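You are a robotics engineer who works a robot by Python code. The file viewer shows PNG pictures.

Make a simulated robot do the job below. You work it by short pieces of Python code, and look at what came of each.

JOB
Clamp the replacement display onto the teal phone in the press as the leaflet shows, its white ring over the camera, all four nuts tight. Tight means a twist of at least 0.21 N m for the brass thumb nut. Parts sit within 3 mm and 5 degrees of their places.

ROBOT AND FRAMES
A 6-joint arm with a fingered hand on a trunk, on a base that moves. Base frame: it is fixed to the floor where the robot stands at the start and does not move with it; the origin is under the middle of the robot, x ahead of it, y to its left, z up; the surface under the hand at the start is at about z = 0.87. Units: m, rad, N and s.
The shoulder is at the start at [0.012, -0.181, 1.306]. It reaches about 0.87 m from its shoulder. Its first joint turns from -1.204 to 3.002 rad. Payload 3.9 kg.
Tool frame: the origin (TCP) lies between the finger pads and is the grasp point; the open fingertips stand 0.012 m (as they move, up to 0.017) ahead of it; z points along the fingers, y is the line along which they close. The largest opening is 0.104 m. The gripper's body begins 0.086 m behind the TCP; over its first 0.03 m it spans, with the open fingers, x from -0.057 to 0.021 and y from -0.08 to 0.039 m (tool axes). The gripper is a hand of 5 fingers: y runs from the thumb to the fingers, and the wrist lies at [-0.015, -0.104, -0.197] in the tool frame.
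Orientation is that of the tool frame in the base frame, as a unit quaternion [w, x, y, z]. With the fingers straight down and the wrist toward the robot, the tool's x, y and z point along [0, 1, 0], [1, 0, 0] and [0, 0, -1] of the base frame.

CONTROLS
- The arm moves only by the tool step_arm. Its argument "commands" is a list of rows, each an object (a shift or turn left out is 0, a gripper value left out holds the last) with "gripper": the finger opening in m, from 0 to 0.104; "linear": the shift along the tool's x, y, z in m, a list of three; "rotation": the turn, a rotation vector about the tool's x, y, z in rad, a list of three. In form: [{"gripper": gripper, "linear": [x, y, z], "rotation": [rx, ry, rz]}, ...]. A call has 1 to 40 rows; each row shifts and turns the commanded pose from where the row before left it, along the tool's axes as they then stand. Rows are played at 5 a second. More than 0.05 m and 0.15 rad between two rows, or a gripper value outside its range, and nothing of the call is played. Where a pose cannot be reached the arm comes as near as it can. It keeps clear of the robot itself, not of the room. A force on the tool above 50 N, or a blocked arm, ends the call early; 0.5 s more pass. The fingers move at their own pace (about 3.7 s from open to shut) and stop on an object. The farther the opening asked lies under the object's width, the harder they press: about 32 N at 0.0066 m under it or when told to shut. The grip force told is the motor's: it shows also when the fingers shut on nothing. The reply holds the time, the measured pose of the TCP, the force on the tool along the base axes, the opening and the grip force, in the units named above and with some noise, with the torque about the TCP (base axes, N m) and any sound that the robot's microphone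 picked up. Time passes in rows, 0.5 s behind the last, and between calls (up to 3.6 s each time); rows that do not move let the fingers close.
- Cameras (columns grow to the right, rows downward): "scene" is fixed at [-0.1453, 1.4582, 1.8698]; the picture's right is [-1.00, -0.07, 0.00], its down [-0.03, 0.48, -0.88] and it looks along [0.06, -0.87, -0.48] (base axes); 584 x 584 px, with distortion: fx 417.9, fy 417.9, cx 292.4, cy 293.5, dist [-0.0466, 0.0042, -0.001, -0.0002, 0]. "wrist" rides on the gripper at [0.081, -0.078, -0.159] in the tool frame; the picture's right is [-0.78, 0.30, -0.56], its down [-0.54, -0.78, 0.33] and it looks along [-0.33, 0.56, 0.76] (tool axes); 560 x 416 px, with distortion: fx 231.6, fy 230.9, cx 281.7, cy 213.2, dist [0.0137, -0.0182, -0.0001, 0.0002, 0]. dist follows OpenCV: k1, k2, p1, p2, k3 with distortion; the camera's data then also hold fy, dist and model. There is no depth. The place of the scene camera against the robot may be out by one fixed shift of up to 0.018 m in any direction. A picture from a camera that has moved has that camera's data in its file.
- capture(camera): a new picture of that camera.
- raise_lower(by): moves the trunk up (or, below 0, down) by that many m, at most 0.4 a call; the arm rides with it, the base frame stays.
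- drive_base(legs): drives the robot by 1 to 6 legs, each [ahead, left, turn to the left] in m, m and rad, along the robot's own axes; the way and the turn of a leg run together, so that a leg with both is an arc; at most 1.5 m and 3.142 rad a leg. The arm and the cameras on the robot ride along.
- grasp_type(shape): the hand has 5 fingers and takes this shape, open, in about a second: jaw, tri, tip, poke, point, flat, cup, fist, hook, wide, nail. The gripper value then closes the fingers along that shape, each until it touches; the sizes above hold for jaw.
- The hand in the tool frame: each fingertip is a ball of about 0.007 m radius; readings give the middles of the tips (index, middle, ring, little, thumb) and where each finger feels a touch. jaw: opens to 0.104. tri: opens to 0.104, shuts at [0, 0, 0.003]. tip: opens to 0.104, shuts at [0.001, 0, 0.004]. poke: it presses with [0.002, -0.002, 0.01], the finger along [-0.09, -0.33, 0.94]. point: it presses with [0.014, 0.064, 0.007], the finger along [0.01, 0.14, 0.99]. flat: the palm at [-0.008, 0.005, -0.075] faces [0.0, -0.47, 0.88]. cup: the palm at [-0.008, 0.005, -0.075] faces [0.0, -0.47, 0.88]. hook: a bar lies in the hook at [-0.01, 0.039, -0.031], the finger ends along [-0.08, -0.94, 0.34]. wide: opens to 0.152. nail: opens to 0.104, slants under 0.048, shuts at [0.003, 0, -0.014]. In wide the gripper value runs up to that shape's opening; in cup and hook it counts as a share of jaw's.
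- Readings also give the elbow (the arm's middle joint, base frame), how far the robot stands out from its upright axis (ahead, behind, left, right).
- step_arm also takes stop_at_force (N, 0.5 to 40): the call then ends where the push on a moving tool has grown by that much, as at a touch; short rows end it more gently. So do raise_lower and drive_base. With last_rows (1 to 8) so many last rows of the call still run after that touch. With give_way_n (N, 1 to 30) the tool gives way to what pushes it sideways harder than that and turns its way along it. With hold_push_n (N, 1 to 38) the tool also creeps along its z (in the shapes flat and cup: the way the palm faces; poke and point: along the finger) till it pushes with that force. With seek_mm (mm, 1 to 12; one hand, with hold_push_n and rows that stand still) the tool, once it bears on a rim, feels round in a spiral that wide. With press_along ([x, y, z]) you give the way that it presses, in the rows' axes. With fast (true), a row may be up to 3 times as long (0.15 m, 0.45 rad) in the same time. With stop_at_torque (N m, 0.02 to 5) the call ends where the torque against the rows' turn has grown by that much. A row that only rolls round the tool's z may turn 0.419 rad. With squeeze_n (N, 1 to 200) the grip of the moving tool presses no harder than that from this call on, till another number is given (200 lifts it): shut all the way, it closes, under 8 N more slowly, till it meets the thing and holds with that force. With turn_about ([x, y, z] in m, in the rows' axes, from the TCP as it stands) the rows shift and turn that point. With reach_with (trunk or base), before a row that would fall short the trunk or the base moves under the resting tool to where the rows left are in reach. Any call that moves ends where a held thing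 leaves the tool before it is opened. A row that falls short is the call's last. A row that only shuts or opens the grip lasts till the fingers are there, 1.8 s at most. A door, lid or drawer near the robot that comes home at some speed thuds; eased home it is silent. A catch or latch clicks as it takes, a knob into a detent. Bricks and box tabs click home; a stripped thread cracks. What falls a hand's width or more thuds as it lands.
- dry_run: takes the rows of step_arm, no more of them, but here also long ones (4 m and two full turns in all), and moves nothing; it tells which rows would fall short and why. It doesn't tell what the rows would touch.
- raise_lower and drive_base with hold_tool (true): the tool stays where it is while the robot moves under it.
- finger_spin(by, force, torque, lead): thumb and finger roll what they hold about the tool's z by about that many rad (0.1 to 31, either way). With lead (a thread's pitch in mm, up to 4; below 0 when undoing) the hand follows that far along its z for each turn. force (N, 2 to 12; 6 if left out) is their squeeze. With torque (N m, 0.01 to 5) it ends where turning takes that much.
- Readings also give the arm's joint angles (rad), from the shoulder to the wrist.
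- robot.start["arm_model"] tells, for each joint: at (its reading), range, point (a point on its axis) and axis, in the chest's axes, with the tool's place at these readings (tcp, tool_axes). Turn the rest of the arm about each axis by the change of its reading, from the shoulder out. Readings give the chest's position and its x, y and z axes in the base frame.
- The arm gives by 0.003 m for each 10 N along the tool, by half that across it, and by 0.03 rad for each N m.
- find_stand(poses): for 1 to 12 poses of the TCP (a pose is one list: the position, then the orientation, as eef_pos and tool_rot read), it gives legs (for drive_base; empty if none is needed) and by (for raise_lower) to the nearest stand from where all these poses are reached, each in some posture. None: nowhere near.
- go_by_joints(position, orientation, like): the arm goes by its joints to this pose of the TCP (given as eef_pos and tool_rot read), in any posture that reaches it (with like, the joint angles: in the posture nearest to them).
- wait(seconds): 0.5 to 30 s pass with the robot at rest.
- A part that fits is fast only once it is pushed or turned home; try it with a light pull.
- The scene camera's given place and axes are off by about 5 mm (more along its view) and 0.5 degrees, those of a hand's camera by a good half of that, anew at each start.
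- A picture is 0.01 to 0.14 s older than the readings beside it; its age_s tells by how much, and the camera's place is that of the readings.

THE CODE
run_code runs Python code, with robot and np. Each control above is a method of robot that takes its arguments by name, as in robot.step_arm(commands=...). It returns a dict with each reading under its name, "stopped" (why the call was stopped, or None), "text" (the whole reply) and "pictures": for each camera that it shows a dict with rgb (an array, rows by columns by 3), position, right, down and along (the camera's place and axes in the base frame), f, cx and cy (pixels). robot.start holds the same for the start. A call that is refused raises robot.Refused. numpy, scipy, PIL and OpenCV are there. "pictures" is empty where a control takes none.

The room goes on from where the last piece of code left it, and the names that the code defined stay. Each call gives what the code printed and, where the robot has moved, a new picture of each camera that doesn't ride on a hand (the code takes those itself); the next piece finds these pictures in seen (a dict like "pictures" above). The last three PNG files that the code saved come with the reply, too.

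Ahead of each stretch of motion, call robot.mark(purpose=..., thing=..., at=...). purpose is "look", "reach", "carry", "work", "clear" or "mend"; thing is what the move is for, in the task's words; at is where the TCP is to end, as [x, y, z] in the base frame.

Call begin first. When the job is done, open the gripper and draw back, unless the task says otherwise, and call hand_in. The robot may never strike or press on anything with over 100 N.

Request:
begin()

```text
The code runs in /workdir/runs/start0.
time_s: 0.0
eef_pos: [0.4769, -0.1777, 1.1061]
tool_rot: [-0.001, 0.708, 0.706, 0.0]
wrist_force: [0.1, -0.2, -0.5]
ft_torque: [0.0, -0.01, -0.02]
gripper_width: 0.1037
gripper_force: 0.0
shape: jaw
fingertips: [[0.0059, 0.0579, 0.0035], [-0.011, 0.0591, 0.0034], [-0.0284, 0.0594, 0.0006], [-0.0432, 0.057, -0.0193], [0.0003, -0.059, 0.0026]]
joint angles: [0.592, 0.333, 0.0, 2.075, -2.777, 1.986, -2.969]
elbow: [0.2106, -0.2916, 1.0626]
trunk travel left (down, up): [-0.408, 0.049]
robot x, y, heading: [0.0002, 0.0012, 0.002]
stands out: [0.553, 0.284, 0.284, 0.356]
chest position: [-0.027, -0.0029, 1.306]
chest axes: [[1.0, 0.0, -0.0084], [0.0, 1.0, 0.0024], [0.0084, -0.0024, 1.0]]
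at 0 s; pictures: scene
```

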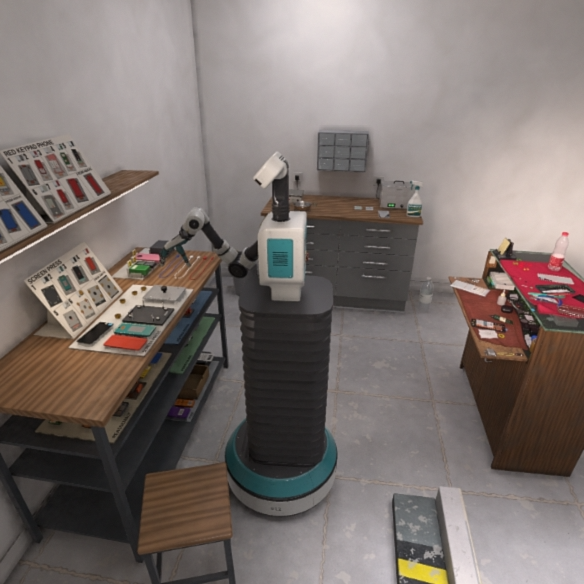

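```python
from PIL import Image
import cv2, json
print(robot.start.keys())
print(robot.start['arm_model'])
s=robot.capture(camera='scene'); w=robot.capture(camera='wrist')
print(w['text'])
ps=s['pictures']['scene']; pw=w['pictures']['wrist']
print({k:v for k,v in pw.items() if k!='rgb'})
print({k:v for k,v in ps.items() if k!='rgb'})
Image.fromarray(ps['rgb']).crop((0,200,240,400)).resize((1440,1200),Image.LANCZOS).save('s.png')
Image.fromarray(pw['rgb']).resize((1400,1040),Image.LANCZOS).save('w.png')
```

```text
dict_keys(['stopped', 'text', 'time_s', 'eef_pos', 'tool_rot', 'wrist_force', 'ft_torque', 'gripper_width', 'gripper_force', 'shape', 'fingertips', 'joint angles', 'elbow', 'trunk travel left (down, up)', 'robot x, y, heading', 'stands out', 'chest position', 'chest axes', 'pictures', 'arm_model'])
{'at': [0.59202, 0.33406, 0.0, 2.07537, -2.77717, 1.98549, -2.96898], 'range': [[-1.15192, 2.96706], [-0.40143, 2.56563], [0.0, 0.0], [0.03491, 2.51327], [-2.86234, 2.86234], [-2.00713, 2.00713], [-3.00197, 3.00197]], 'point': [[0.0387, -0.1084, 0.0013], [0.0387, -0.1781, 0.0015], [0.0911, -0.2108, -0.0762], [0.2382, -0.2872, -0.2408], [0.3096, -0.2802, -0.169], [0.3982, -0.1863, 0.0031], [0.4316, -0.1865, -0.0406]], 'axis': [[0.0, -1.0, 0.0024], [-0.8292, -0.0013, -0.5589], [0.0, 0.0, 0.0], [-0.1832, -0.9441, 0.2742], [0.4707, 0.1606, 0.8676], [-0.1364, 0.9847, -0.1083], [0.6083, -0.003, -0.7937]], 'slides': [False, False, False, False, False, False, False], 'tcp': [0.5042, -0.1721, -0.1934], 'tool_axes': [[-0.0001, 1.0, -0.0038], [1.0, 0.0001, 0.0081], [0.0081, -0.0038, -1.0]]}
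taken
{'position': array([ 0.3988, -0.0974,  1.2671]), 'right': array([ 0.2968, -0.777 ,  0.5552]), 'down': array([-0.7765, -0.5348, -0.3333]), 'along': array([ 0.5558, -0.3321, -0.762 ]), 'f': 231.6, 'cx': 281.7, 'cy': 213.2, 'fy': 230.9, 'dist': array([ 0.0137, -0.0182, -0.0001,  0.0002,  0.    ]), 'model': 'radial', 'age_s': 0.045}
{'position': array([-0.1453,  1.4582,  1.8698]), 'right': array([-0.9978, -0.0664,  0.    ]), 'down': array([-0.0319,  0.4801, -0.8766]), 'along': array([ 0.0582, -0.8747, -0.4812]), 'f': 417.9, 'cx': 292.4, 'cy': 293.5, 'fy': 417.9, 'dist': array([-0.0466,  0.0042, -0.001 , -0.0002,  0.    ]), 'model': 'radial', 'age_s': 0.037}
at 0 s; pictures: s.png, w.png
```

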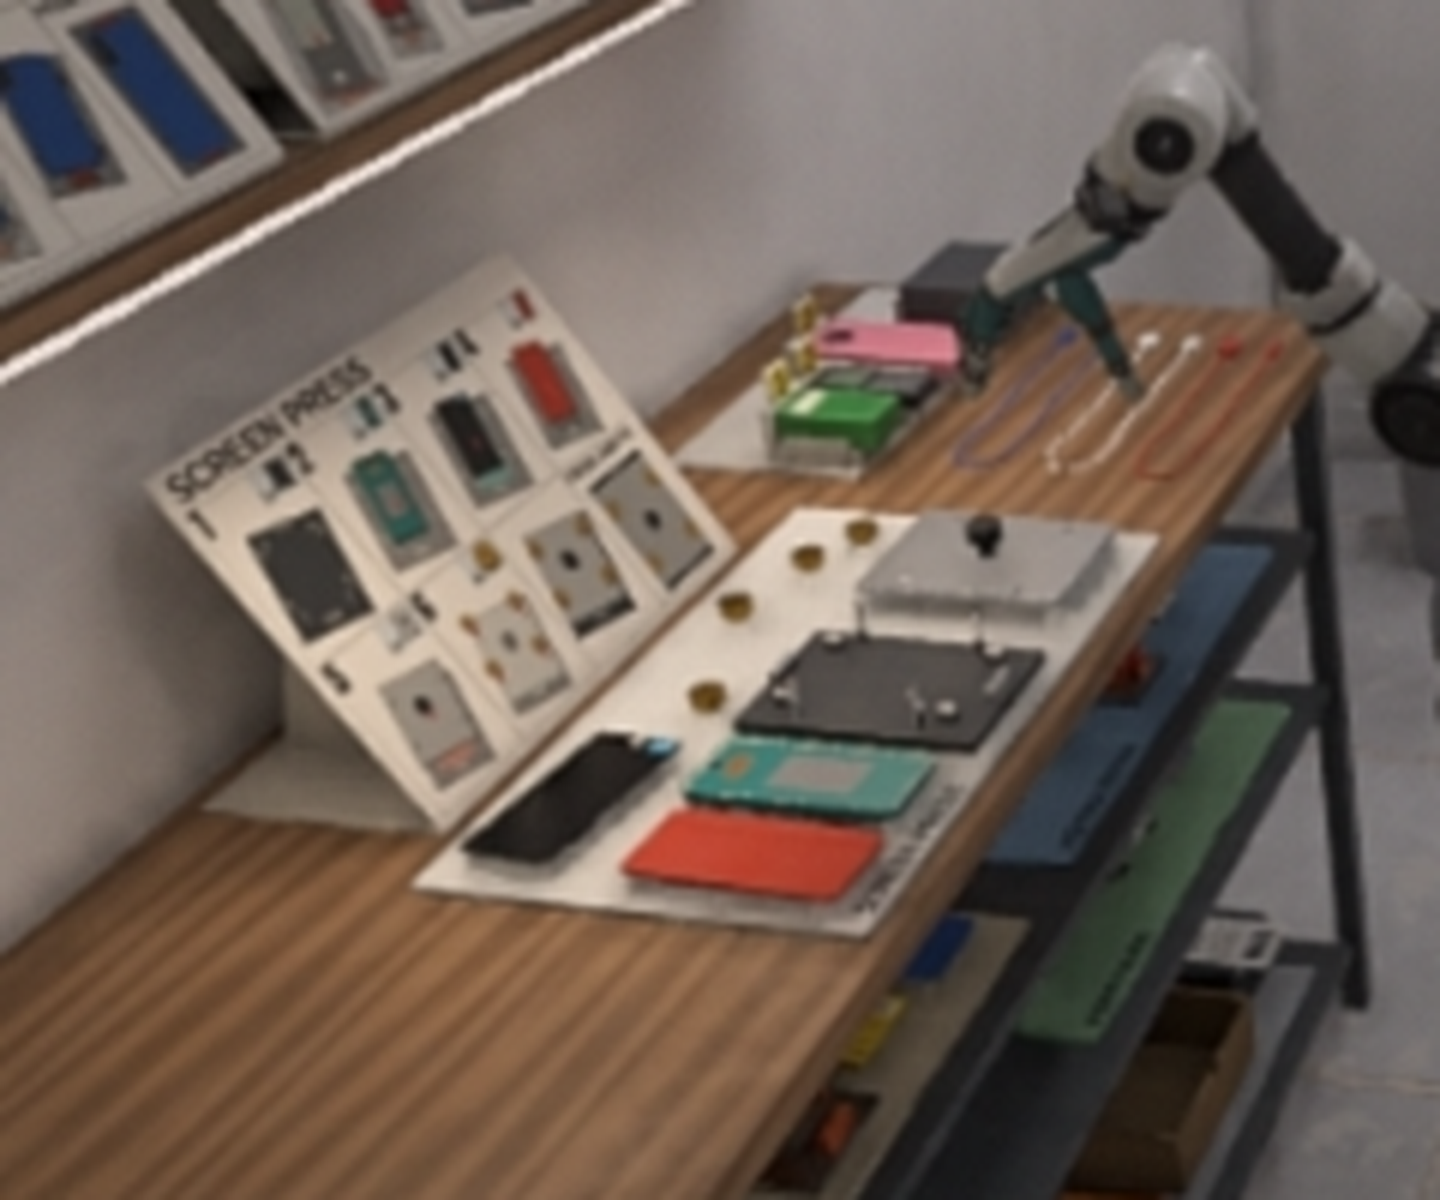

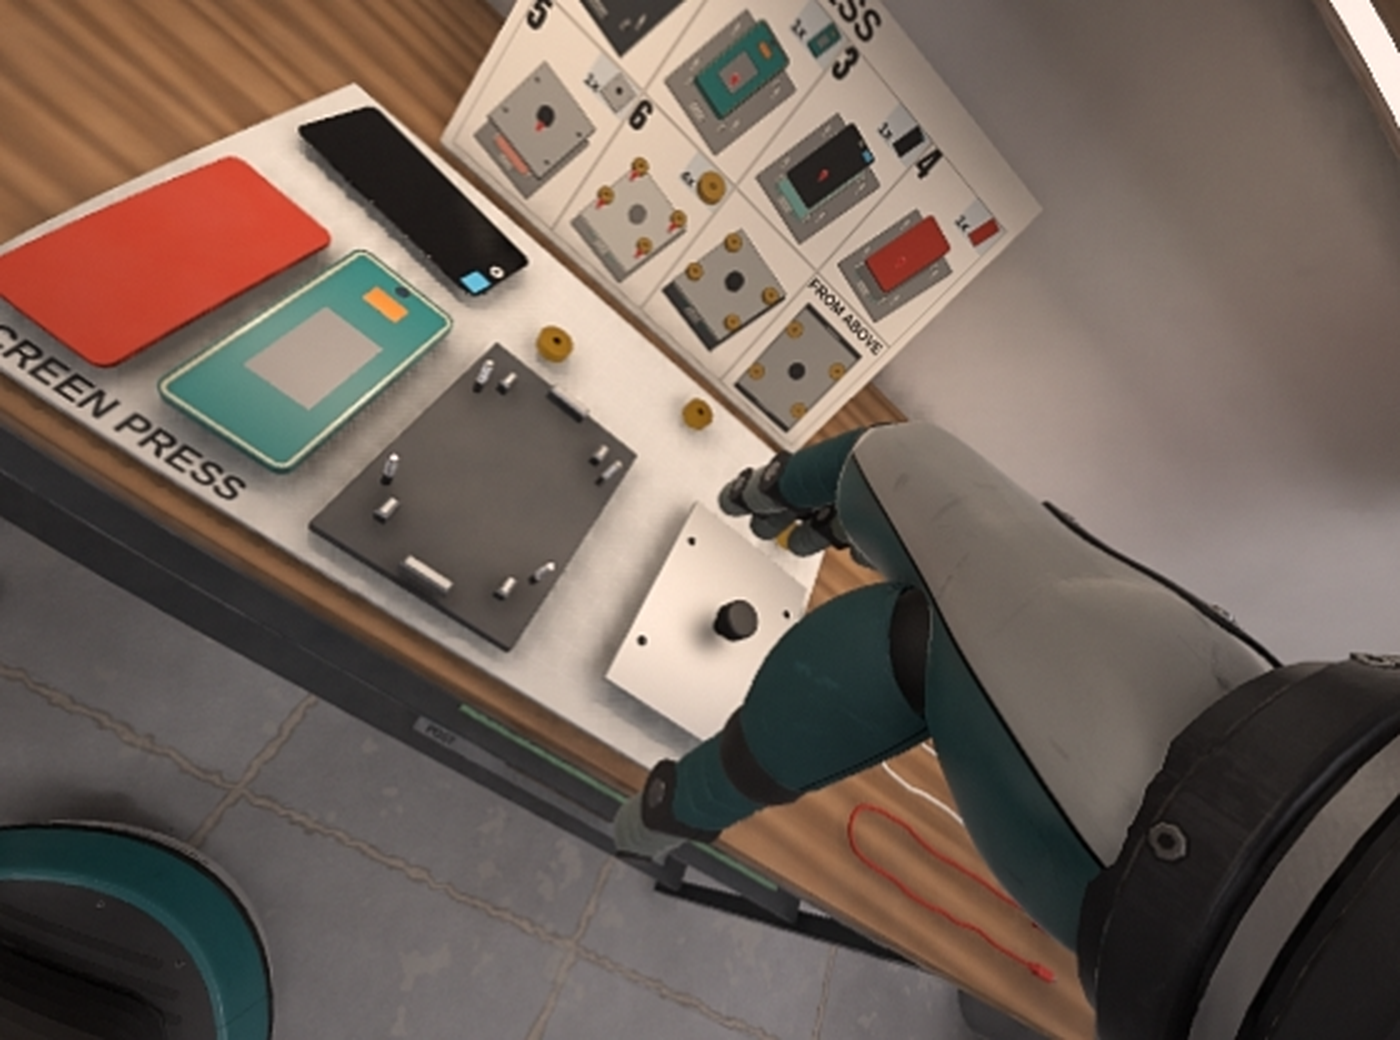

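```python
from scipy.spatial.transform import Rotation as Rot
def cap(cam='wrist',n=8):
    L=[robot.capture(camera=cam)['pictures'][cam] for _ in range(n)]
    p=dict(L[-1]); p['rgb']=np.mean([l['rgb'].astype(np.float32) for l in L],0)
    for k in ['position','right','down','along']: p[k]=np.mean([l[k] for l in L],0)
    return p
def K(p): return np.array([[p['f'],0,p['cx']],[0,p['fy'],p['cy']],[0,0,1.]])
def RC(p):
    R=np.array([p['right'],p['down'],p['along']]); u,s,vt=np.linalg.svd(R); return u@vt
def proj(p,X):
    X=np.asarray(X,float).reshape(-1,3); c=(X-p['position'])@RC(p).T
    x=c[:,0]/c[:,2]; y=c[:,1]/c[:,2]; r2=x*x+y*y; k1,k2,p1,p2,k3=p['dist']
    d=1+k1*r2+k2*r2**2+k3*r2**3
    xd=x*d+2*p1*x*y+p2*(r2+2*x*x); yd=y*d+p1*(r2+2*y*y)+2*p2*x*y
    o=np.stack([xd*p['f']+p['cx'],yd*p['fy']+p['cy']],1)
    o[(c[:,2]<=0)|(r2>3.2)]=-1000
    return o
def ray(p,uv):
    uv=np.asarray(uv,float).reshape(-1,1,2)
    n=cv2.undistortPointsIter(uv,K(p),np.array(p['dist']),None,None,(3,50,1e-9)).reshape(-1,2)
    d=np.c_[n,np.ones(len(n))]@RC(p); return d/np.linalg.norm(d,axis=1)[:,None]
def onz(p,uv,z):
    d=ray(p,uv); return p['position']+d*((z-p['position'][2])/d[:,2])[:,None]
def tri(obs):
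    A=np.zeros((3,3));b=np.zeros(3)
    for p,uv in obs:
        d=ray(p,uv)[0]; M=np.eye(3)-np.outer(d,d); A+=M; b+=M@p['position']
    X=np.linalg.solve(A,b); return X,[np.round(proj(p,X)[0]-uv,2) for p,uv in obs]
def u8(a,g=1): return (255*(np.clip(a,0,255)/255)**g).astype(np.uint8)
def ortho(p,z,x0,x1,y0,y1,res=0.0004,grid=0.02,g=1):
    xs=np.arange(x1,x0,-res); ys=np.arange(y1,y0,-res)
    Y,X=np.meshgrid(ys,xs); uv=proj(p,np.stack([X.ravel(),Y.ravel(),np.full(X.size,z)],1)).astype(np.float32)
    im=u8(cv2.remap(p['rgb'].astype(np.float32),uv[:,0].reshape(X.shape),uv[:,1].reshape(X.shape),cv2.INTER_CUBIC),g).copy()
    if grid:
        ov=im.copy()
        for x in np.arange(np.ceil(x0/grid)*grid,x1,grid):
            r=int(round((x1-x)/res)); cv2.line(ov,(0,r),(im.shape[1],r),(0,255,255),1); 
        for y in np.arange(np.ceil(y0/grid)*grid,y1,grid):
            c=int(round((y1-y)/res)); cv2.line(ov,(c,0),(c,im.shape[0]),(0,255,255),1)
        im=cv2.addWeighted(ov,.25,im,.75,0)
        for x in np.arange(np.ceil(x0/grid)*grid,x1,grid):
            cv2.putText(im,'%.0f'%(x*1000),(0,int(round((x1-x)/res))),0,.4,(255,255,0),1)
        for y in np.arange(np.ceil(y0/grid)*grid,y1,grid):
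            cv2.putText(im,'%.0f'%(y*1000),(int(round((y1-y)/res)),12),0,.4,(255,255,0),1)
    return im
def crop(p,u0,v0,u1,v1,s=8,g=1,tick=10):
    M=np.array([[1/s,0,u0],[0,1/s,v0]],np.float32)
    im=u8(cv2.warpAffine(p['rgb'].astype(np.float32),M,(int((u1-u0)*s),int((v1-v0)*s)),flags=cv2.INTER_CUBIC|cv2.WARP_INVERSE_MAP),g).copy()
    if tick:
        for u in range(int(np.ceil(u0/tick)*tick),int(u1),tick):
            c=int((u-u0)*s); cv2.line(im,(c,0),(c,8),(0,255,255),1); cv2.putText(im,str(u),(c+2,18),0,.4,(0,255,255),1)
        for v in range(int(np.ceil(v0/tick)*tick),int(v1),tick):
            r=int((v-v0)*s); cv2.line(im,(0,r),(8,r),(0,255,255),1); cv2.putText(im,str(v),(10,r+4),0,.4,(0,255,255),1)
    return im
def save(im,n): Image.fromarray(im).save(n)
W0=cap('wrist',16); S0=cap('scene',16)
save(ortho(W0,0.875,0.30,0.70,-0.30,0.36,res=0.0005),'o.png')
save(crop(W0,170,0,420,190,s=6),'l.png')
save(crop(S0,15,235,205,365,s=8),'s.png')
```

```text
at 0 s; pictures: o.png, l.png, s.png
```

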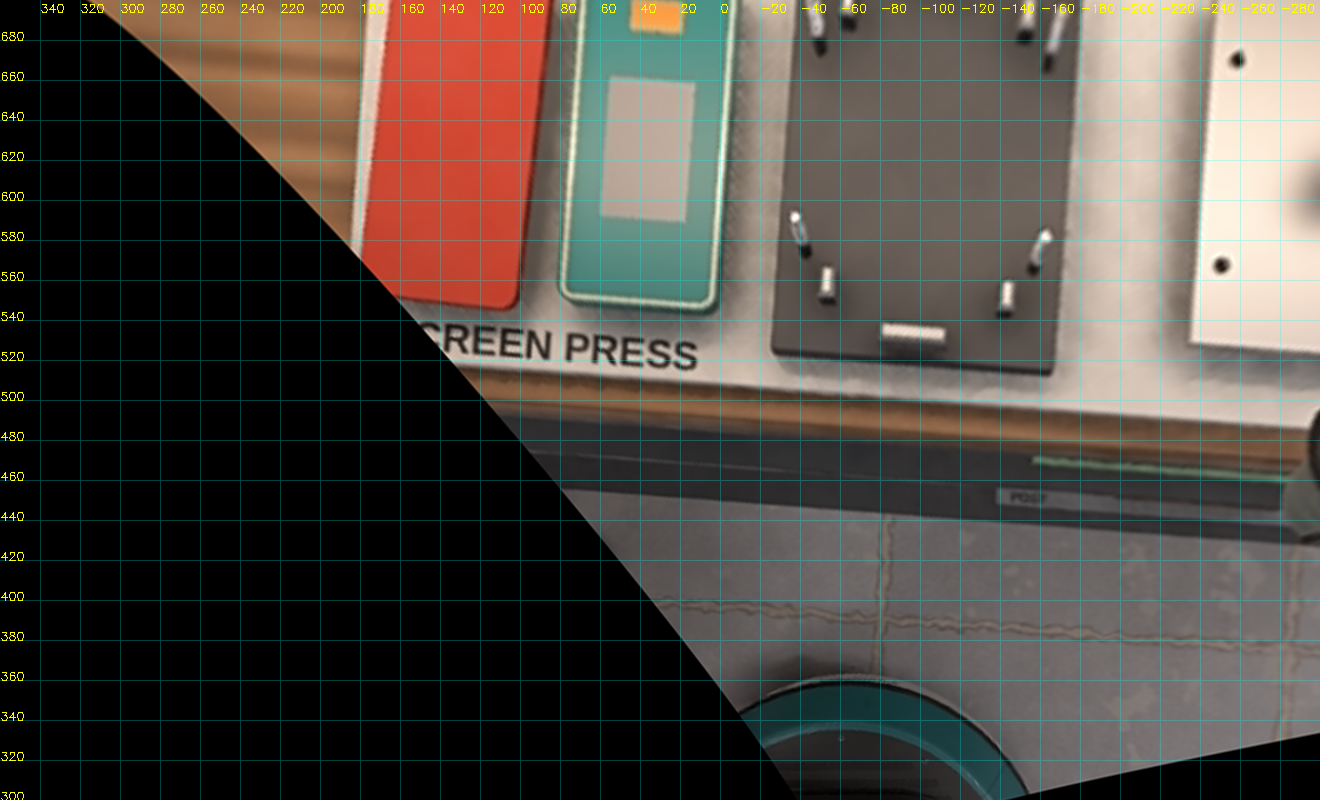

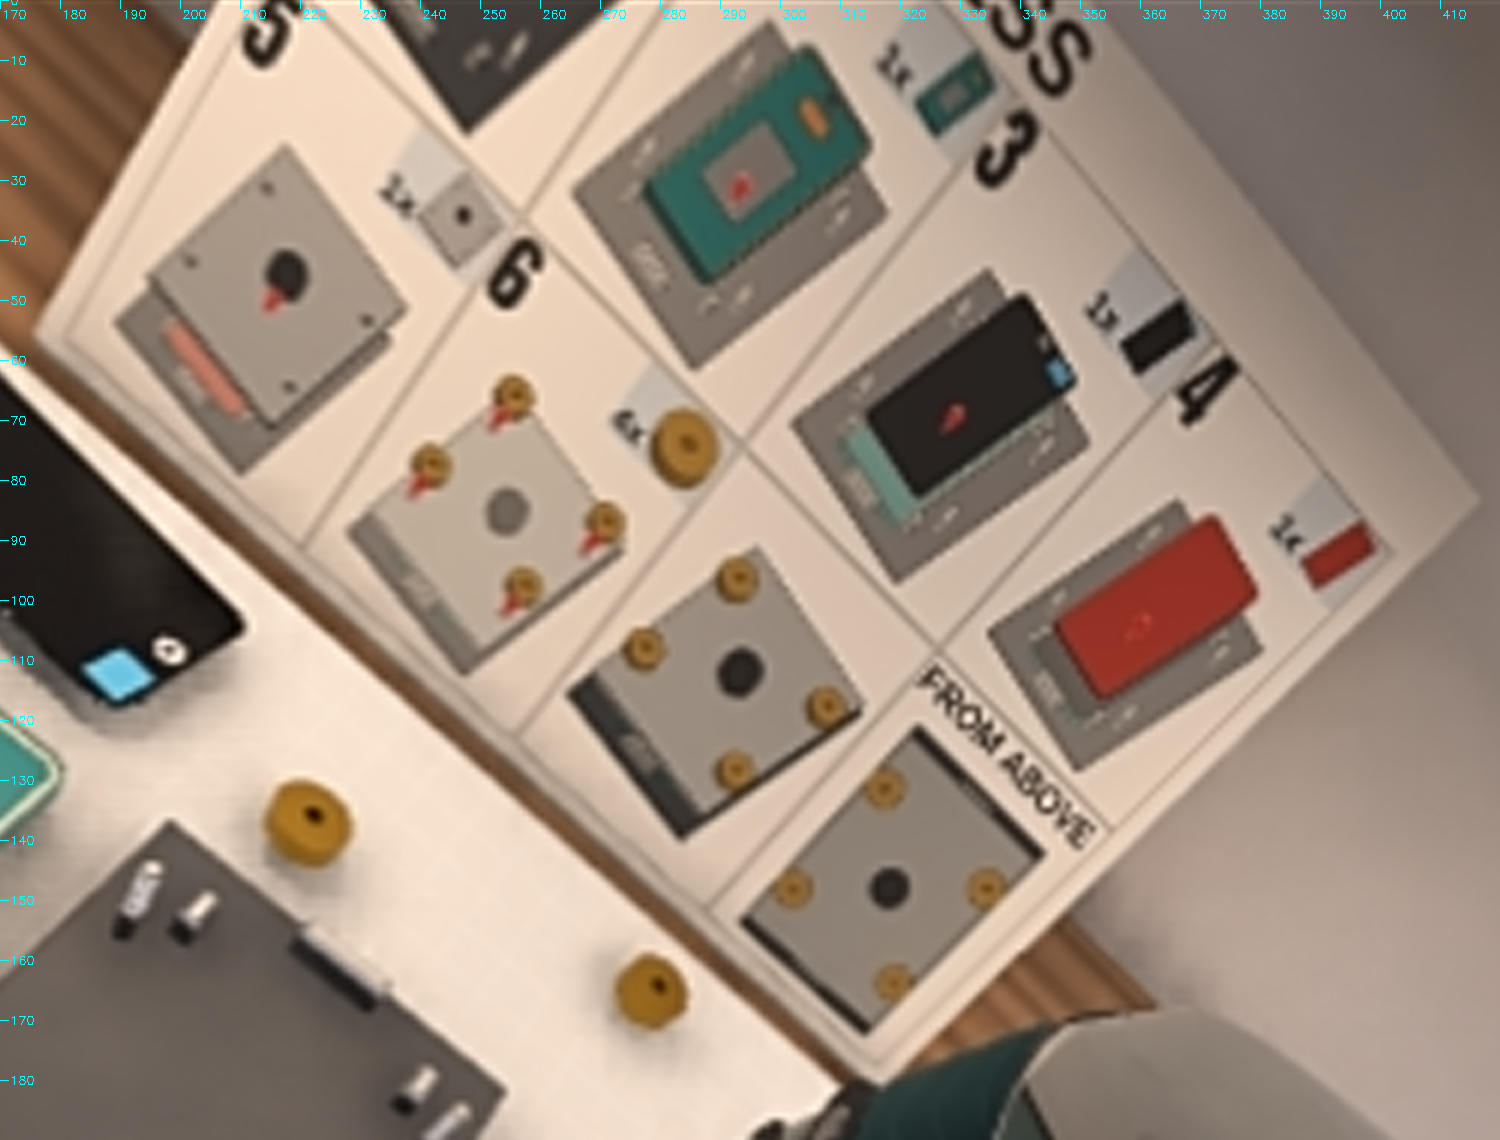

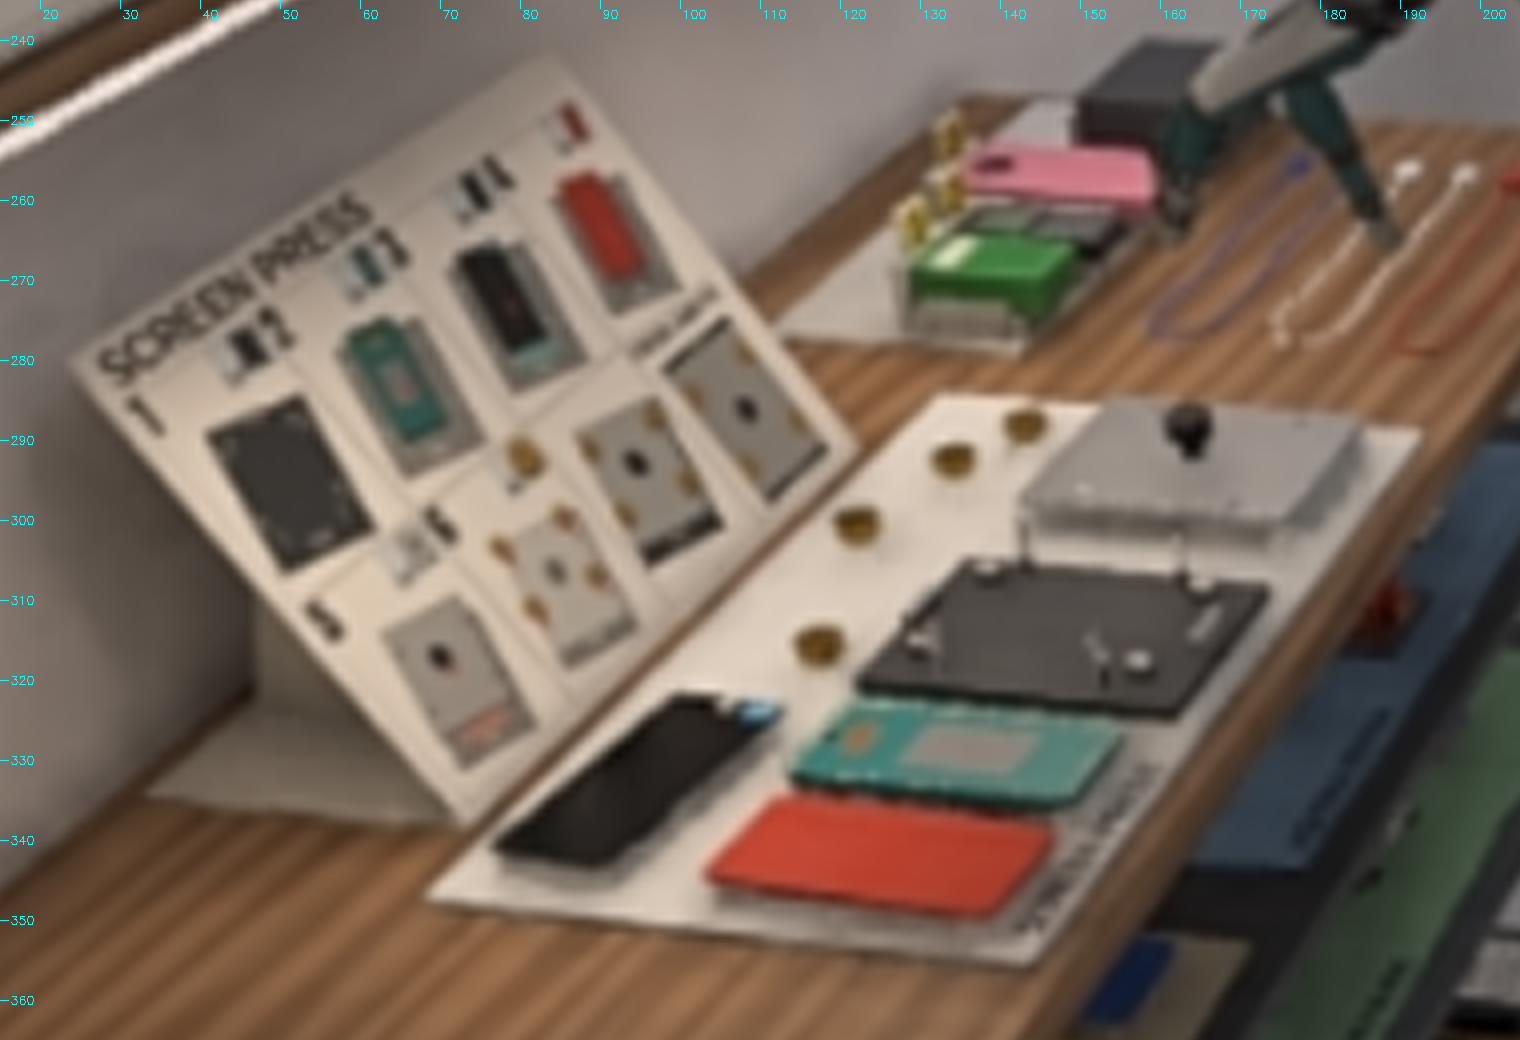

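```python
save(ortho(W0,0.875,0.48,0.88,-0.42,0.22,res=0.00045),'o.png')
save(crop(W0,0,25,230,210,s=7),'a.png')
save(crop(W0,110,120,340,310,s=7),'b.png')
```

```text
at 0 s; pictures: o.png, a.png, b.png
```

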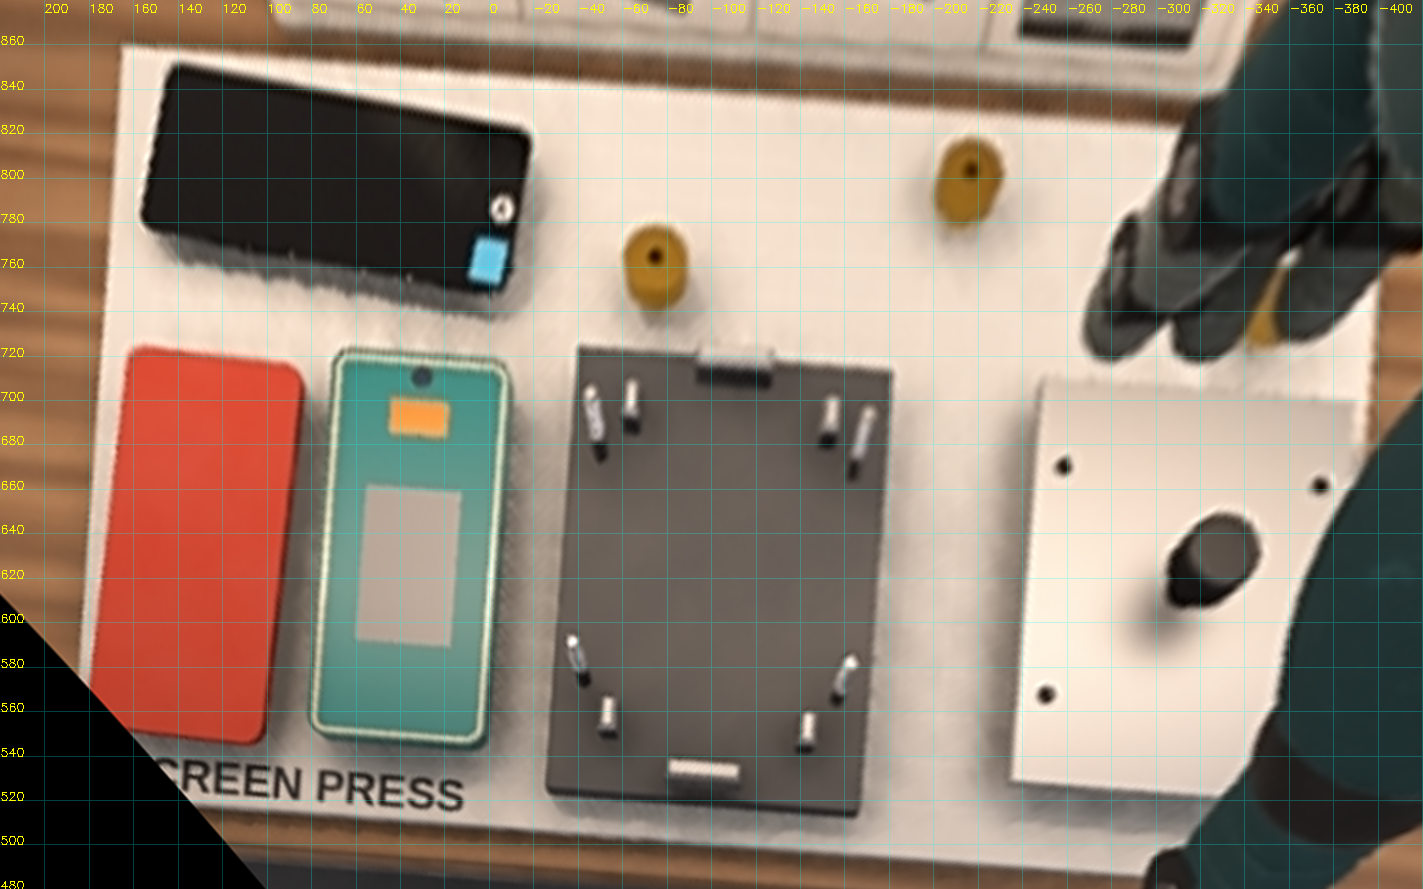

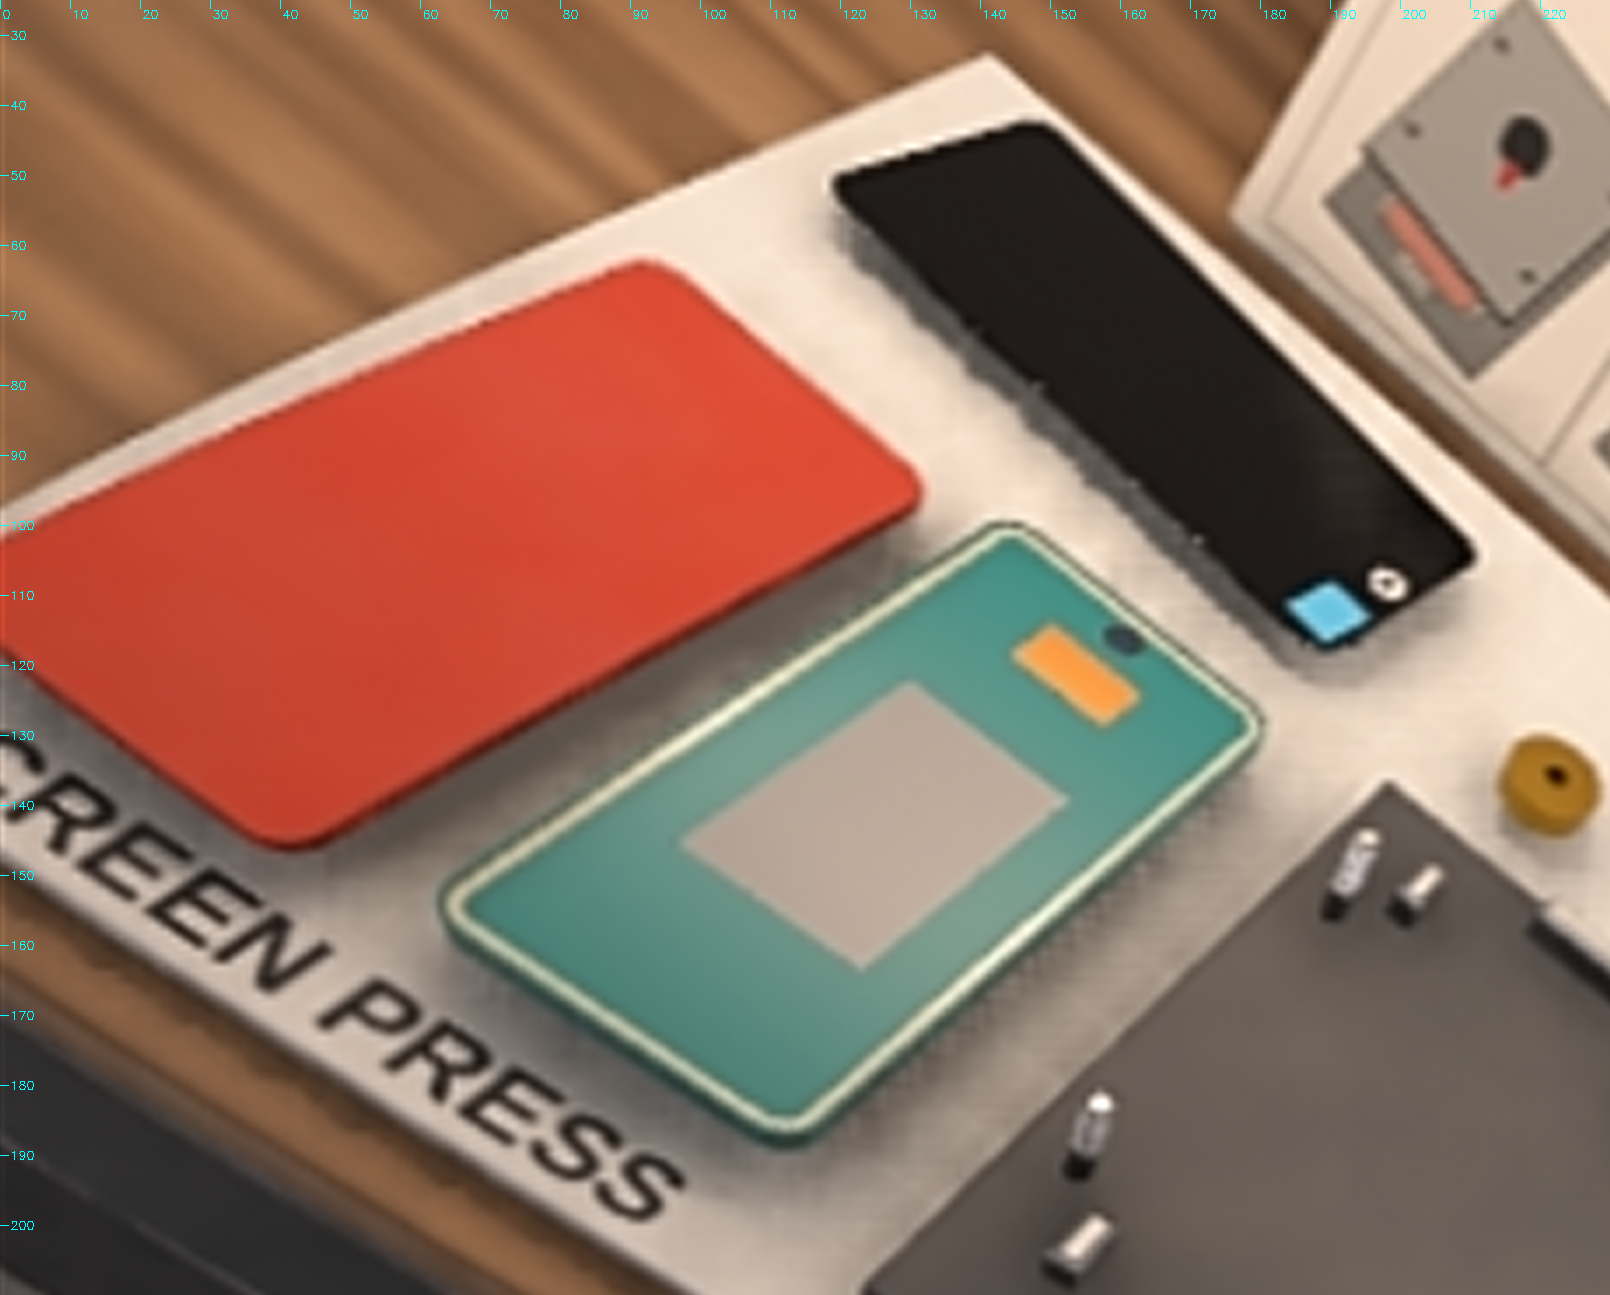

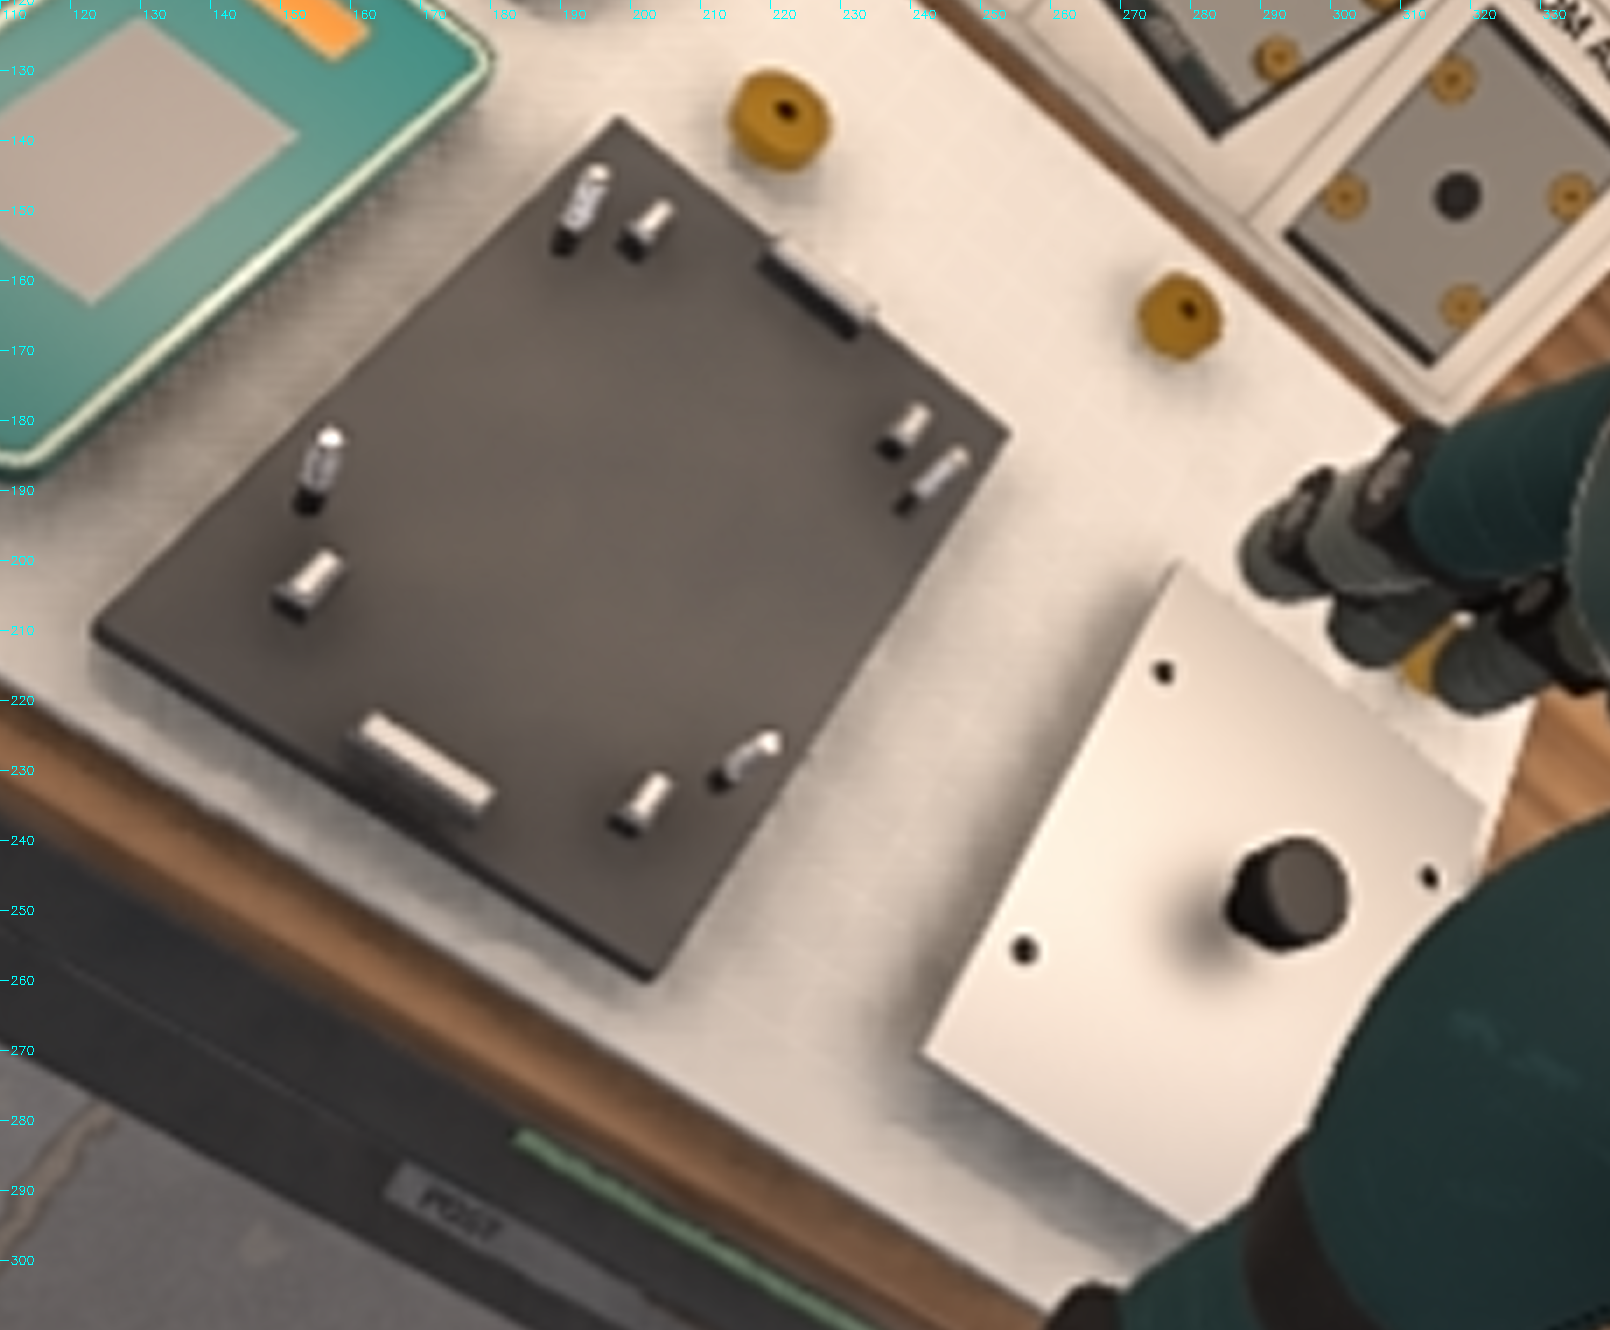

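```python
def sp(x,y): return (15+x/8,235+y/8)
pairs={'matFL':((141.5,32.5),sp(424,896)),'baseFL':((198.3,136.5),sp(858,684)),'baseFR':((254.7,181.8),sp(968,558)),'baseNL':((122.8,209.3),sp(1178,708)),'baseNR':((203.3,258.5),sp(1272,583)),
'orange':((153.7,121.5),sp(860,737)),'blue':((189.7,112.3),sp(758,711)),'nut1':((221.5,137),sp(820,646)),'nut2':((278.5,165),sp(857,525)),'knob':((296.7,246.5),sp(1189,415)),'batt':((124.8,142.5),sp(972,747)),
'plateNL':((241.3,270),sp(1318,512)),'plateFL':((278.3,200),sp(1020,492)),'padFR':((133,93.5),sp(768,796)),'padFL':((93,60),sp(703,875)),'padNR':((40,148),sp(1058,820)),
'leafBL':((175.5,55.5),sp(465,825)),'leafTR':((416.5,83),sp(550,52))}
for k,(a,b) in pairs.items():
    X,e=tri([(W0,np.array(a)),(S0,np.array(b))]); print(k,np.round(X,4),e)
am=robot.start['arm_model']
q0=np.array(am['at']);rng=np.array(am['range']);PT=np.array(am['point']);AX=np.array(am['axis'])
print(robot.start['chest axes'])
def fk(q):
    R=np.eye(3);t=np.zeros(3);pts=[]
    for i in range(7):
        pts.append(R@PT[i]+t)
        if i==2: continue
        Ri=Rot.from_rotvec(AX[i]/np.linalg.norm(AX[i])*(q[i]-q0[i])).as_matrix()
        t=t+R@(PT[i]-Ri@PT[i]); R=R@Ri
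    return R@np.array(am['tcp'])+t, R@np.array(am['tool_axes']).T, np.array(pts)
print(fk(q0))
def Rpsi(psi):
    a=np.radians(psi); y=np.array([np.cos(a),np.sin(a),0]); z=np.array([0,0,-1.]); return np.stack([np.cross(y,z),y,z],1)
def quat(R): x,y,z,w=Rot.from_matrix(R).as_quat(); return [float(w),float(x),float(y),float(z)]
poses={'phone':([.62,.03,.89],86),'press':([.615,-.1,.885],86),'disp':([.785,.06,.89],-10),'pad':([.625,.12,.89],84),'knob':([.605,-.3,.91],0),'knob2':([.615,-.1,.92],0),'n1':([.755,-.075,.88],0),'n2':([.79,-.21,.88],0),'n3':([.74,-.34,.88],0),'s1':([.67,-.05,.91],0),'s2':([.565,-.155,.91],0)}
print(robot.find_stand(poses=[list(p)+quat(Rpsi(a)) for p,a in poses.values()]))
```

```text
matFL [0.8538 0.1624 0.8775] [array([-0.61,  0.93]), array([-0.43, -0.36])]
baseFL [ 0.7132 -0.0416  0.8826] [array([-1.04,  1.6 ]), array([-0.72, -0.47])]
baseFR [ 0.7049 -0.1804  0.8819] [array([-0.58,  0.88]), array([-0.42, -0.26])]
baseNL [ 0.5222 -0.0268  0.8828] [array([-0.06,  0.14]), array([-0.05, -0.01])]
baseNR [ 0.5138 -0.1637  0.8812] [array([-0.07,  0.2 ]), array([-0.07, -0.01])]
orange [0.6783 0.026  0.8917] [array([-0.27,  0.44]), array([-0.19, -0.11])]
blue [ 0.75   -0.0027  0.8867] [array([-0.38,  0.58]), array([-0.26, -0.19])]
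nut1 [ 0.7487 -0.0755  0.8841] [array([-0.68,  0.98]), array([-0.46, -0.33])]
nut2 [ 0.7863 -0.2117  0.8837] [array([-0.64,  0.79]), array([-0.39, -0.33])]
knob [ 0.609  -0.3075  0.9129] [array([-0.3 ,  0.68]), array([-0.29, -0.11])]
batt [0.6132 0.0318 0.8918] [array([-0.07,  0.12]), array([-0.05, -0.02])]
plateNL [ 0.5142 -0.2293  0.8928] [array([-1.51,  5.33]), array([-1.94, -0.24])]
plateFL [ 0.6946 -0.242   0.892 ] [array([-0.35,  0.53]), array([-0.25, -0.15])]
padFR [0.7052 0.0799 0.8887] [array([-0.16,  0.26]), array([-0.11, -0.07])]
padFL [0.7084 0.1517 0.8913] [array([-1.04,  1.71]), array([-0.71, -0.45])]
padNR [0.54   0.095  0.8916] [array([ 0.7 , -1.26]), array([0.45, 0.13])]
leafBL [0.8689 0.0957 0.874 ] [array([-0.53,  0.77]), array([-0.36, -0.32])]
leafTR [ 0.9817 -0.3371  1.1363] [array([-2.62,  1.11]), array([-0.1 , -1.05])]
[[1.0, 0.0, -0.0084], [0.0, 1.0, 0.0024], [0.0084, -0.0024, 1.0]]
(array([ 0.5042, -0.1721, -0.1934]), array([[-1.0e-04,  1.0e+00,  8.1e-03],
       [ 1.0e+00,  1.0e-04, -3.8e-03],
       [-3.8e-03,  8.1e-03, -1.0e+00]]), array([[ 0.0387, -0.1084,  0.0013],
       [ 0.0387, -0.1781,  0.0015],
       [ 0.0911, -0.2108, -0.0762],
       [ 0.2382, -0.2872, -0.2408],
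       [ 0.3096, -0.2802, -0.169 ],
       [ 0.3982, -0.1863,  0.0031],
       [ 0.4316, -0.1865, -0.0406]]))
{'stopped': None, 'text': 'legs: [[0.075, 0.0, 0.0], [0.0, 0.0, 0.262]]\nby: -0.1', 'legs': [[0.075, 0.0, 0.0], [0.0, 0.0, 0.262]], 'by': -0.1, 'pictures': {}}
at 0 s; pictures: scene
```

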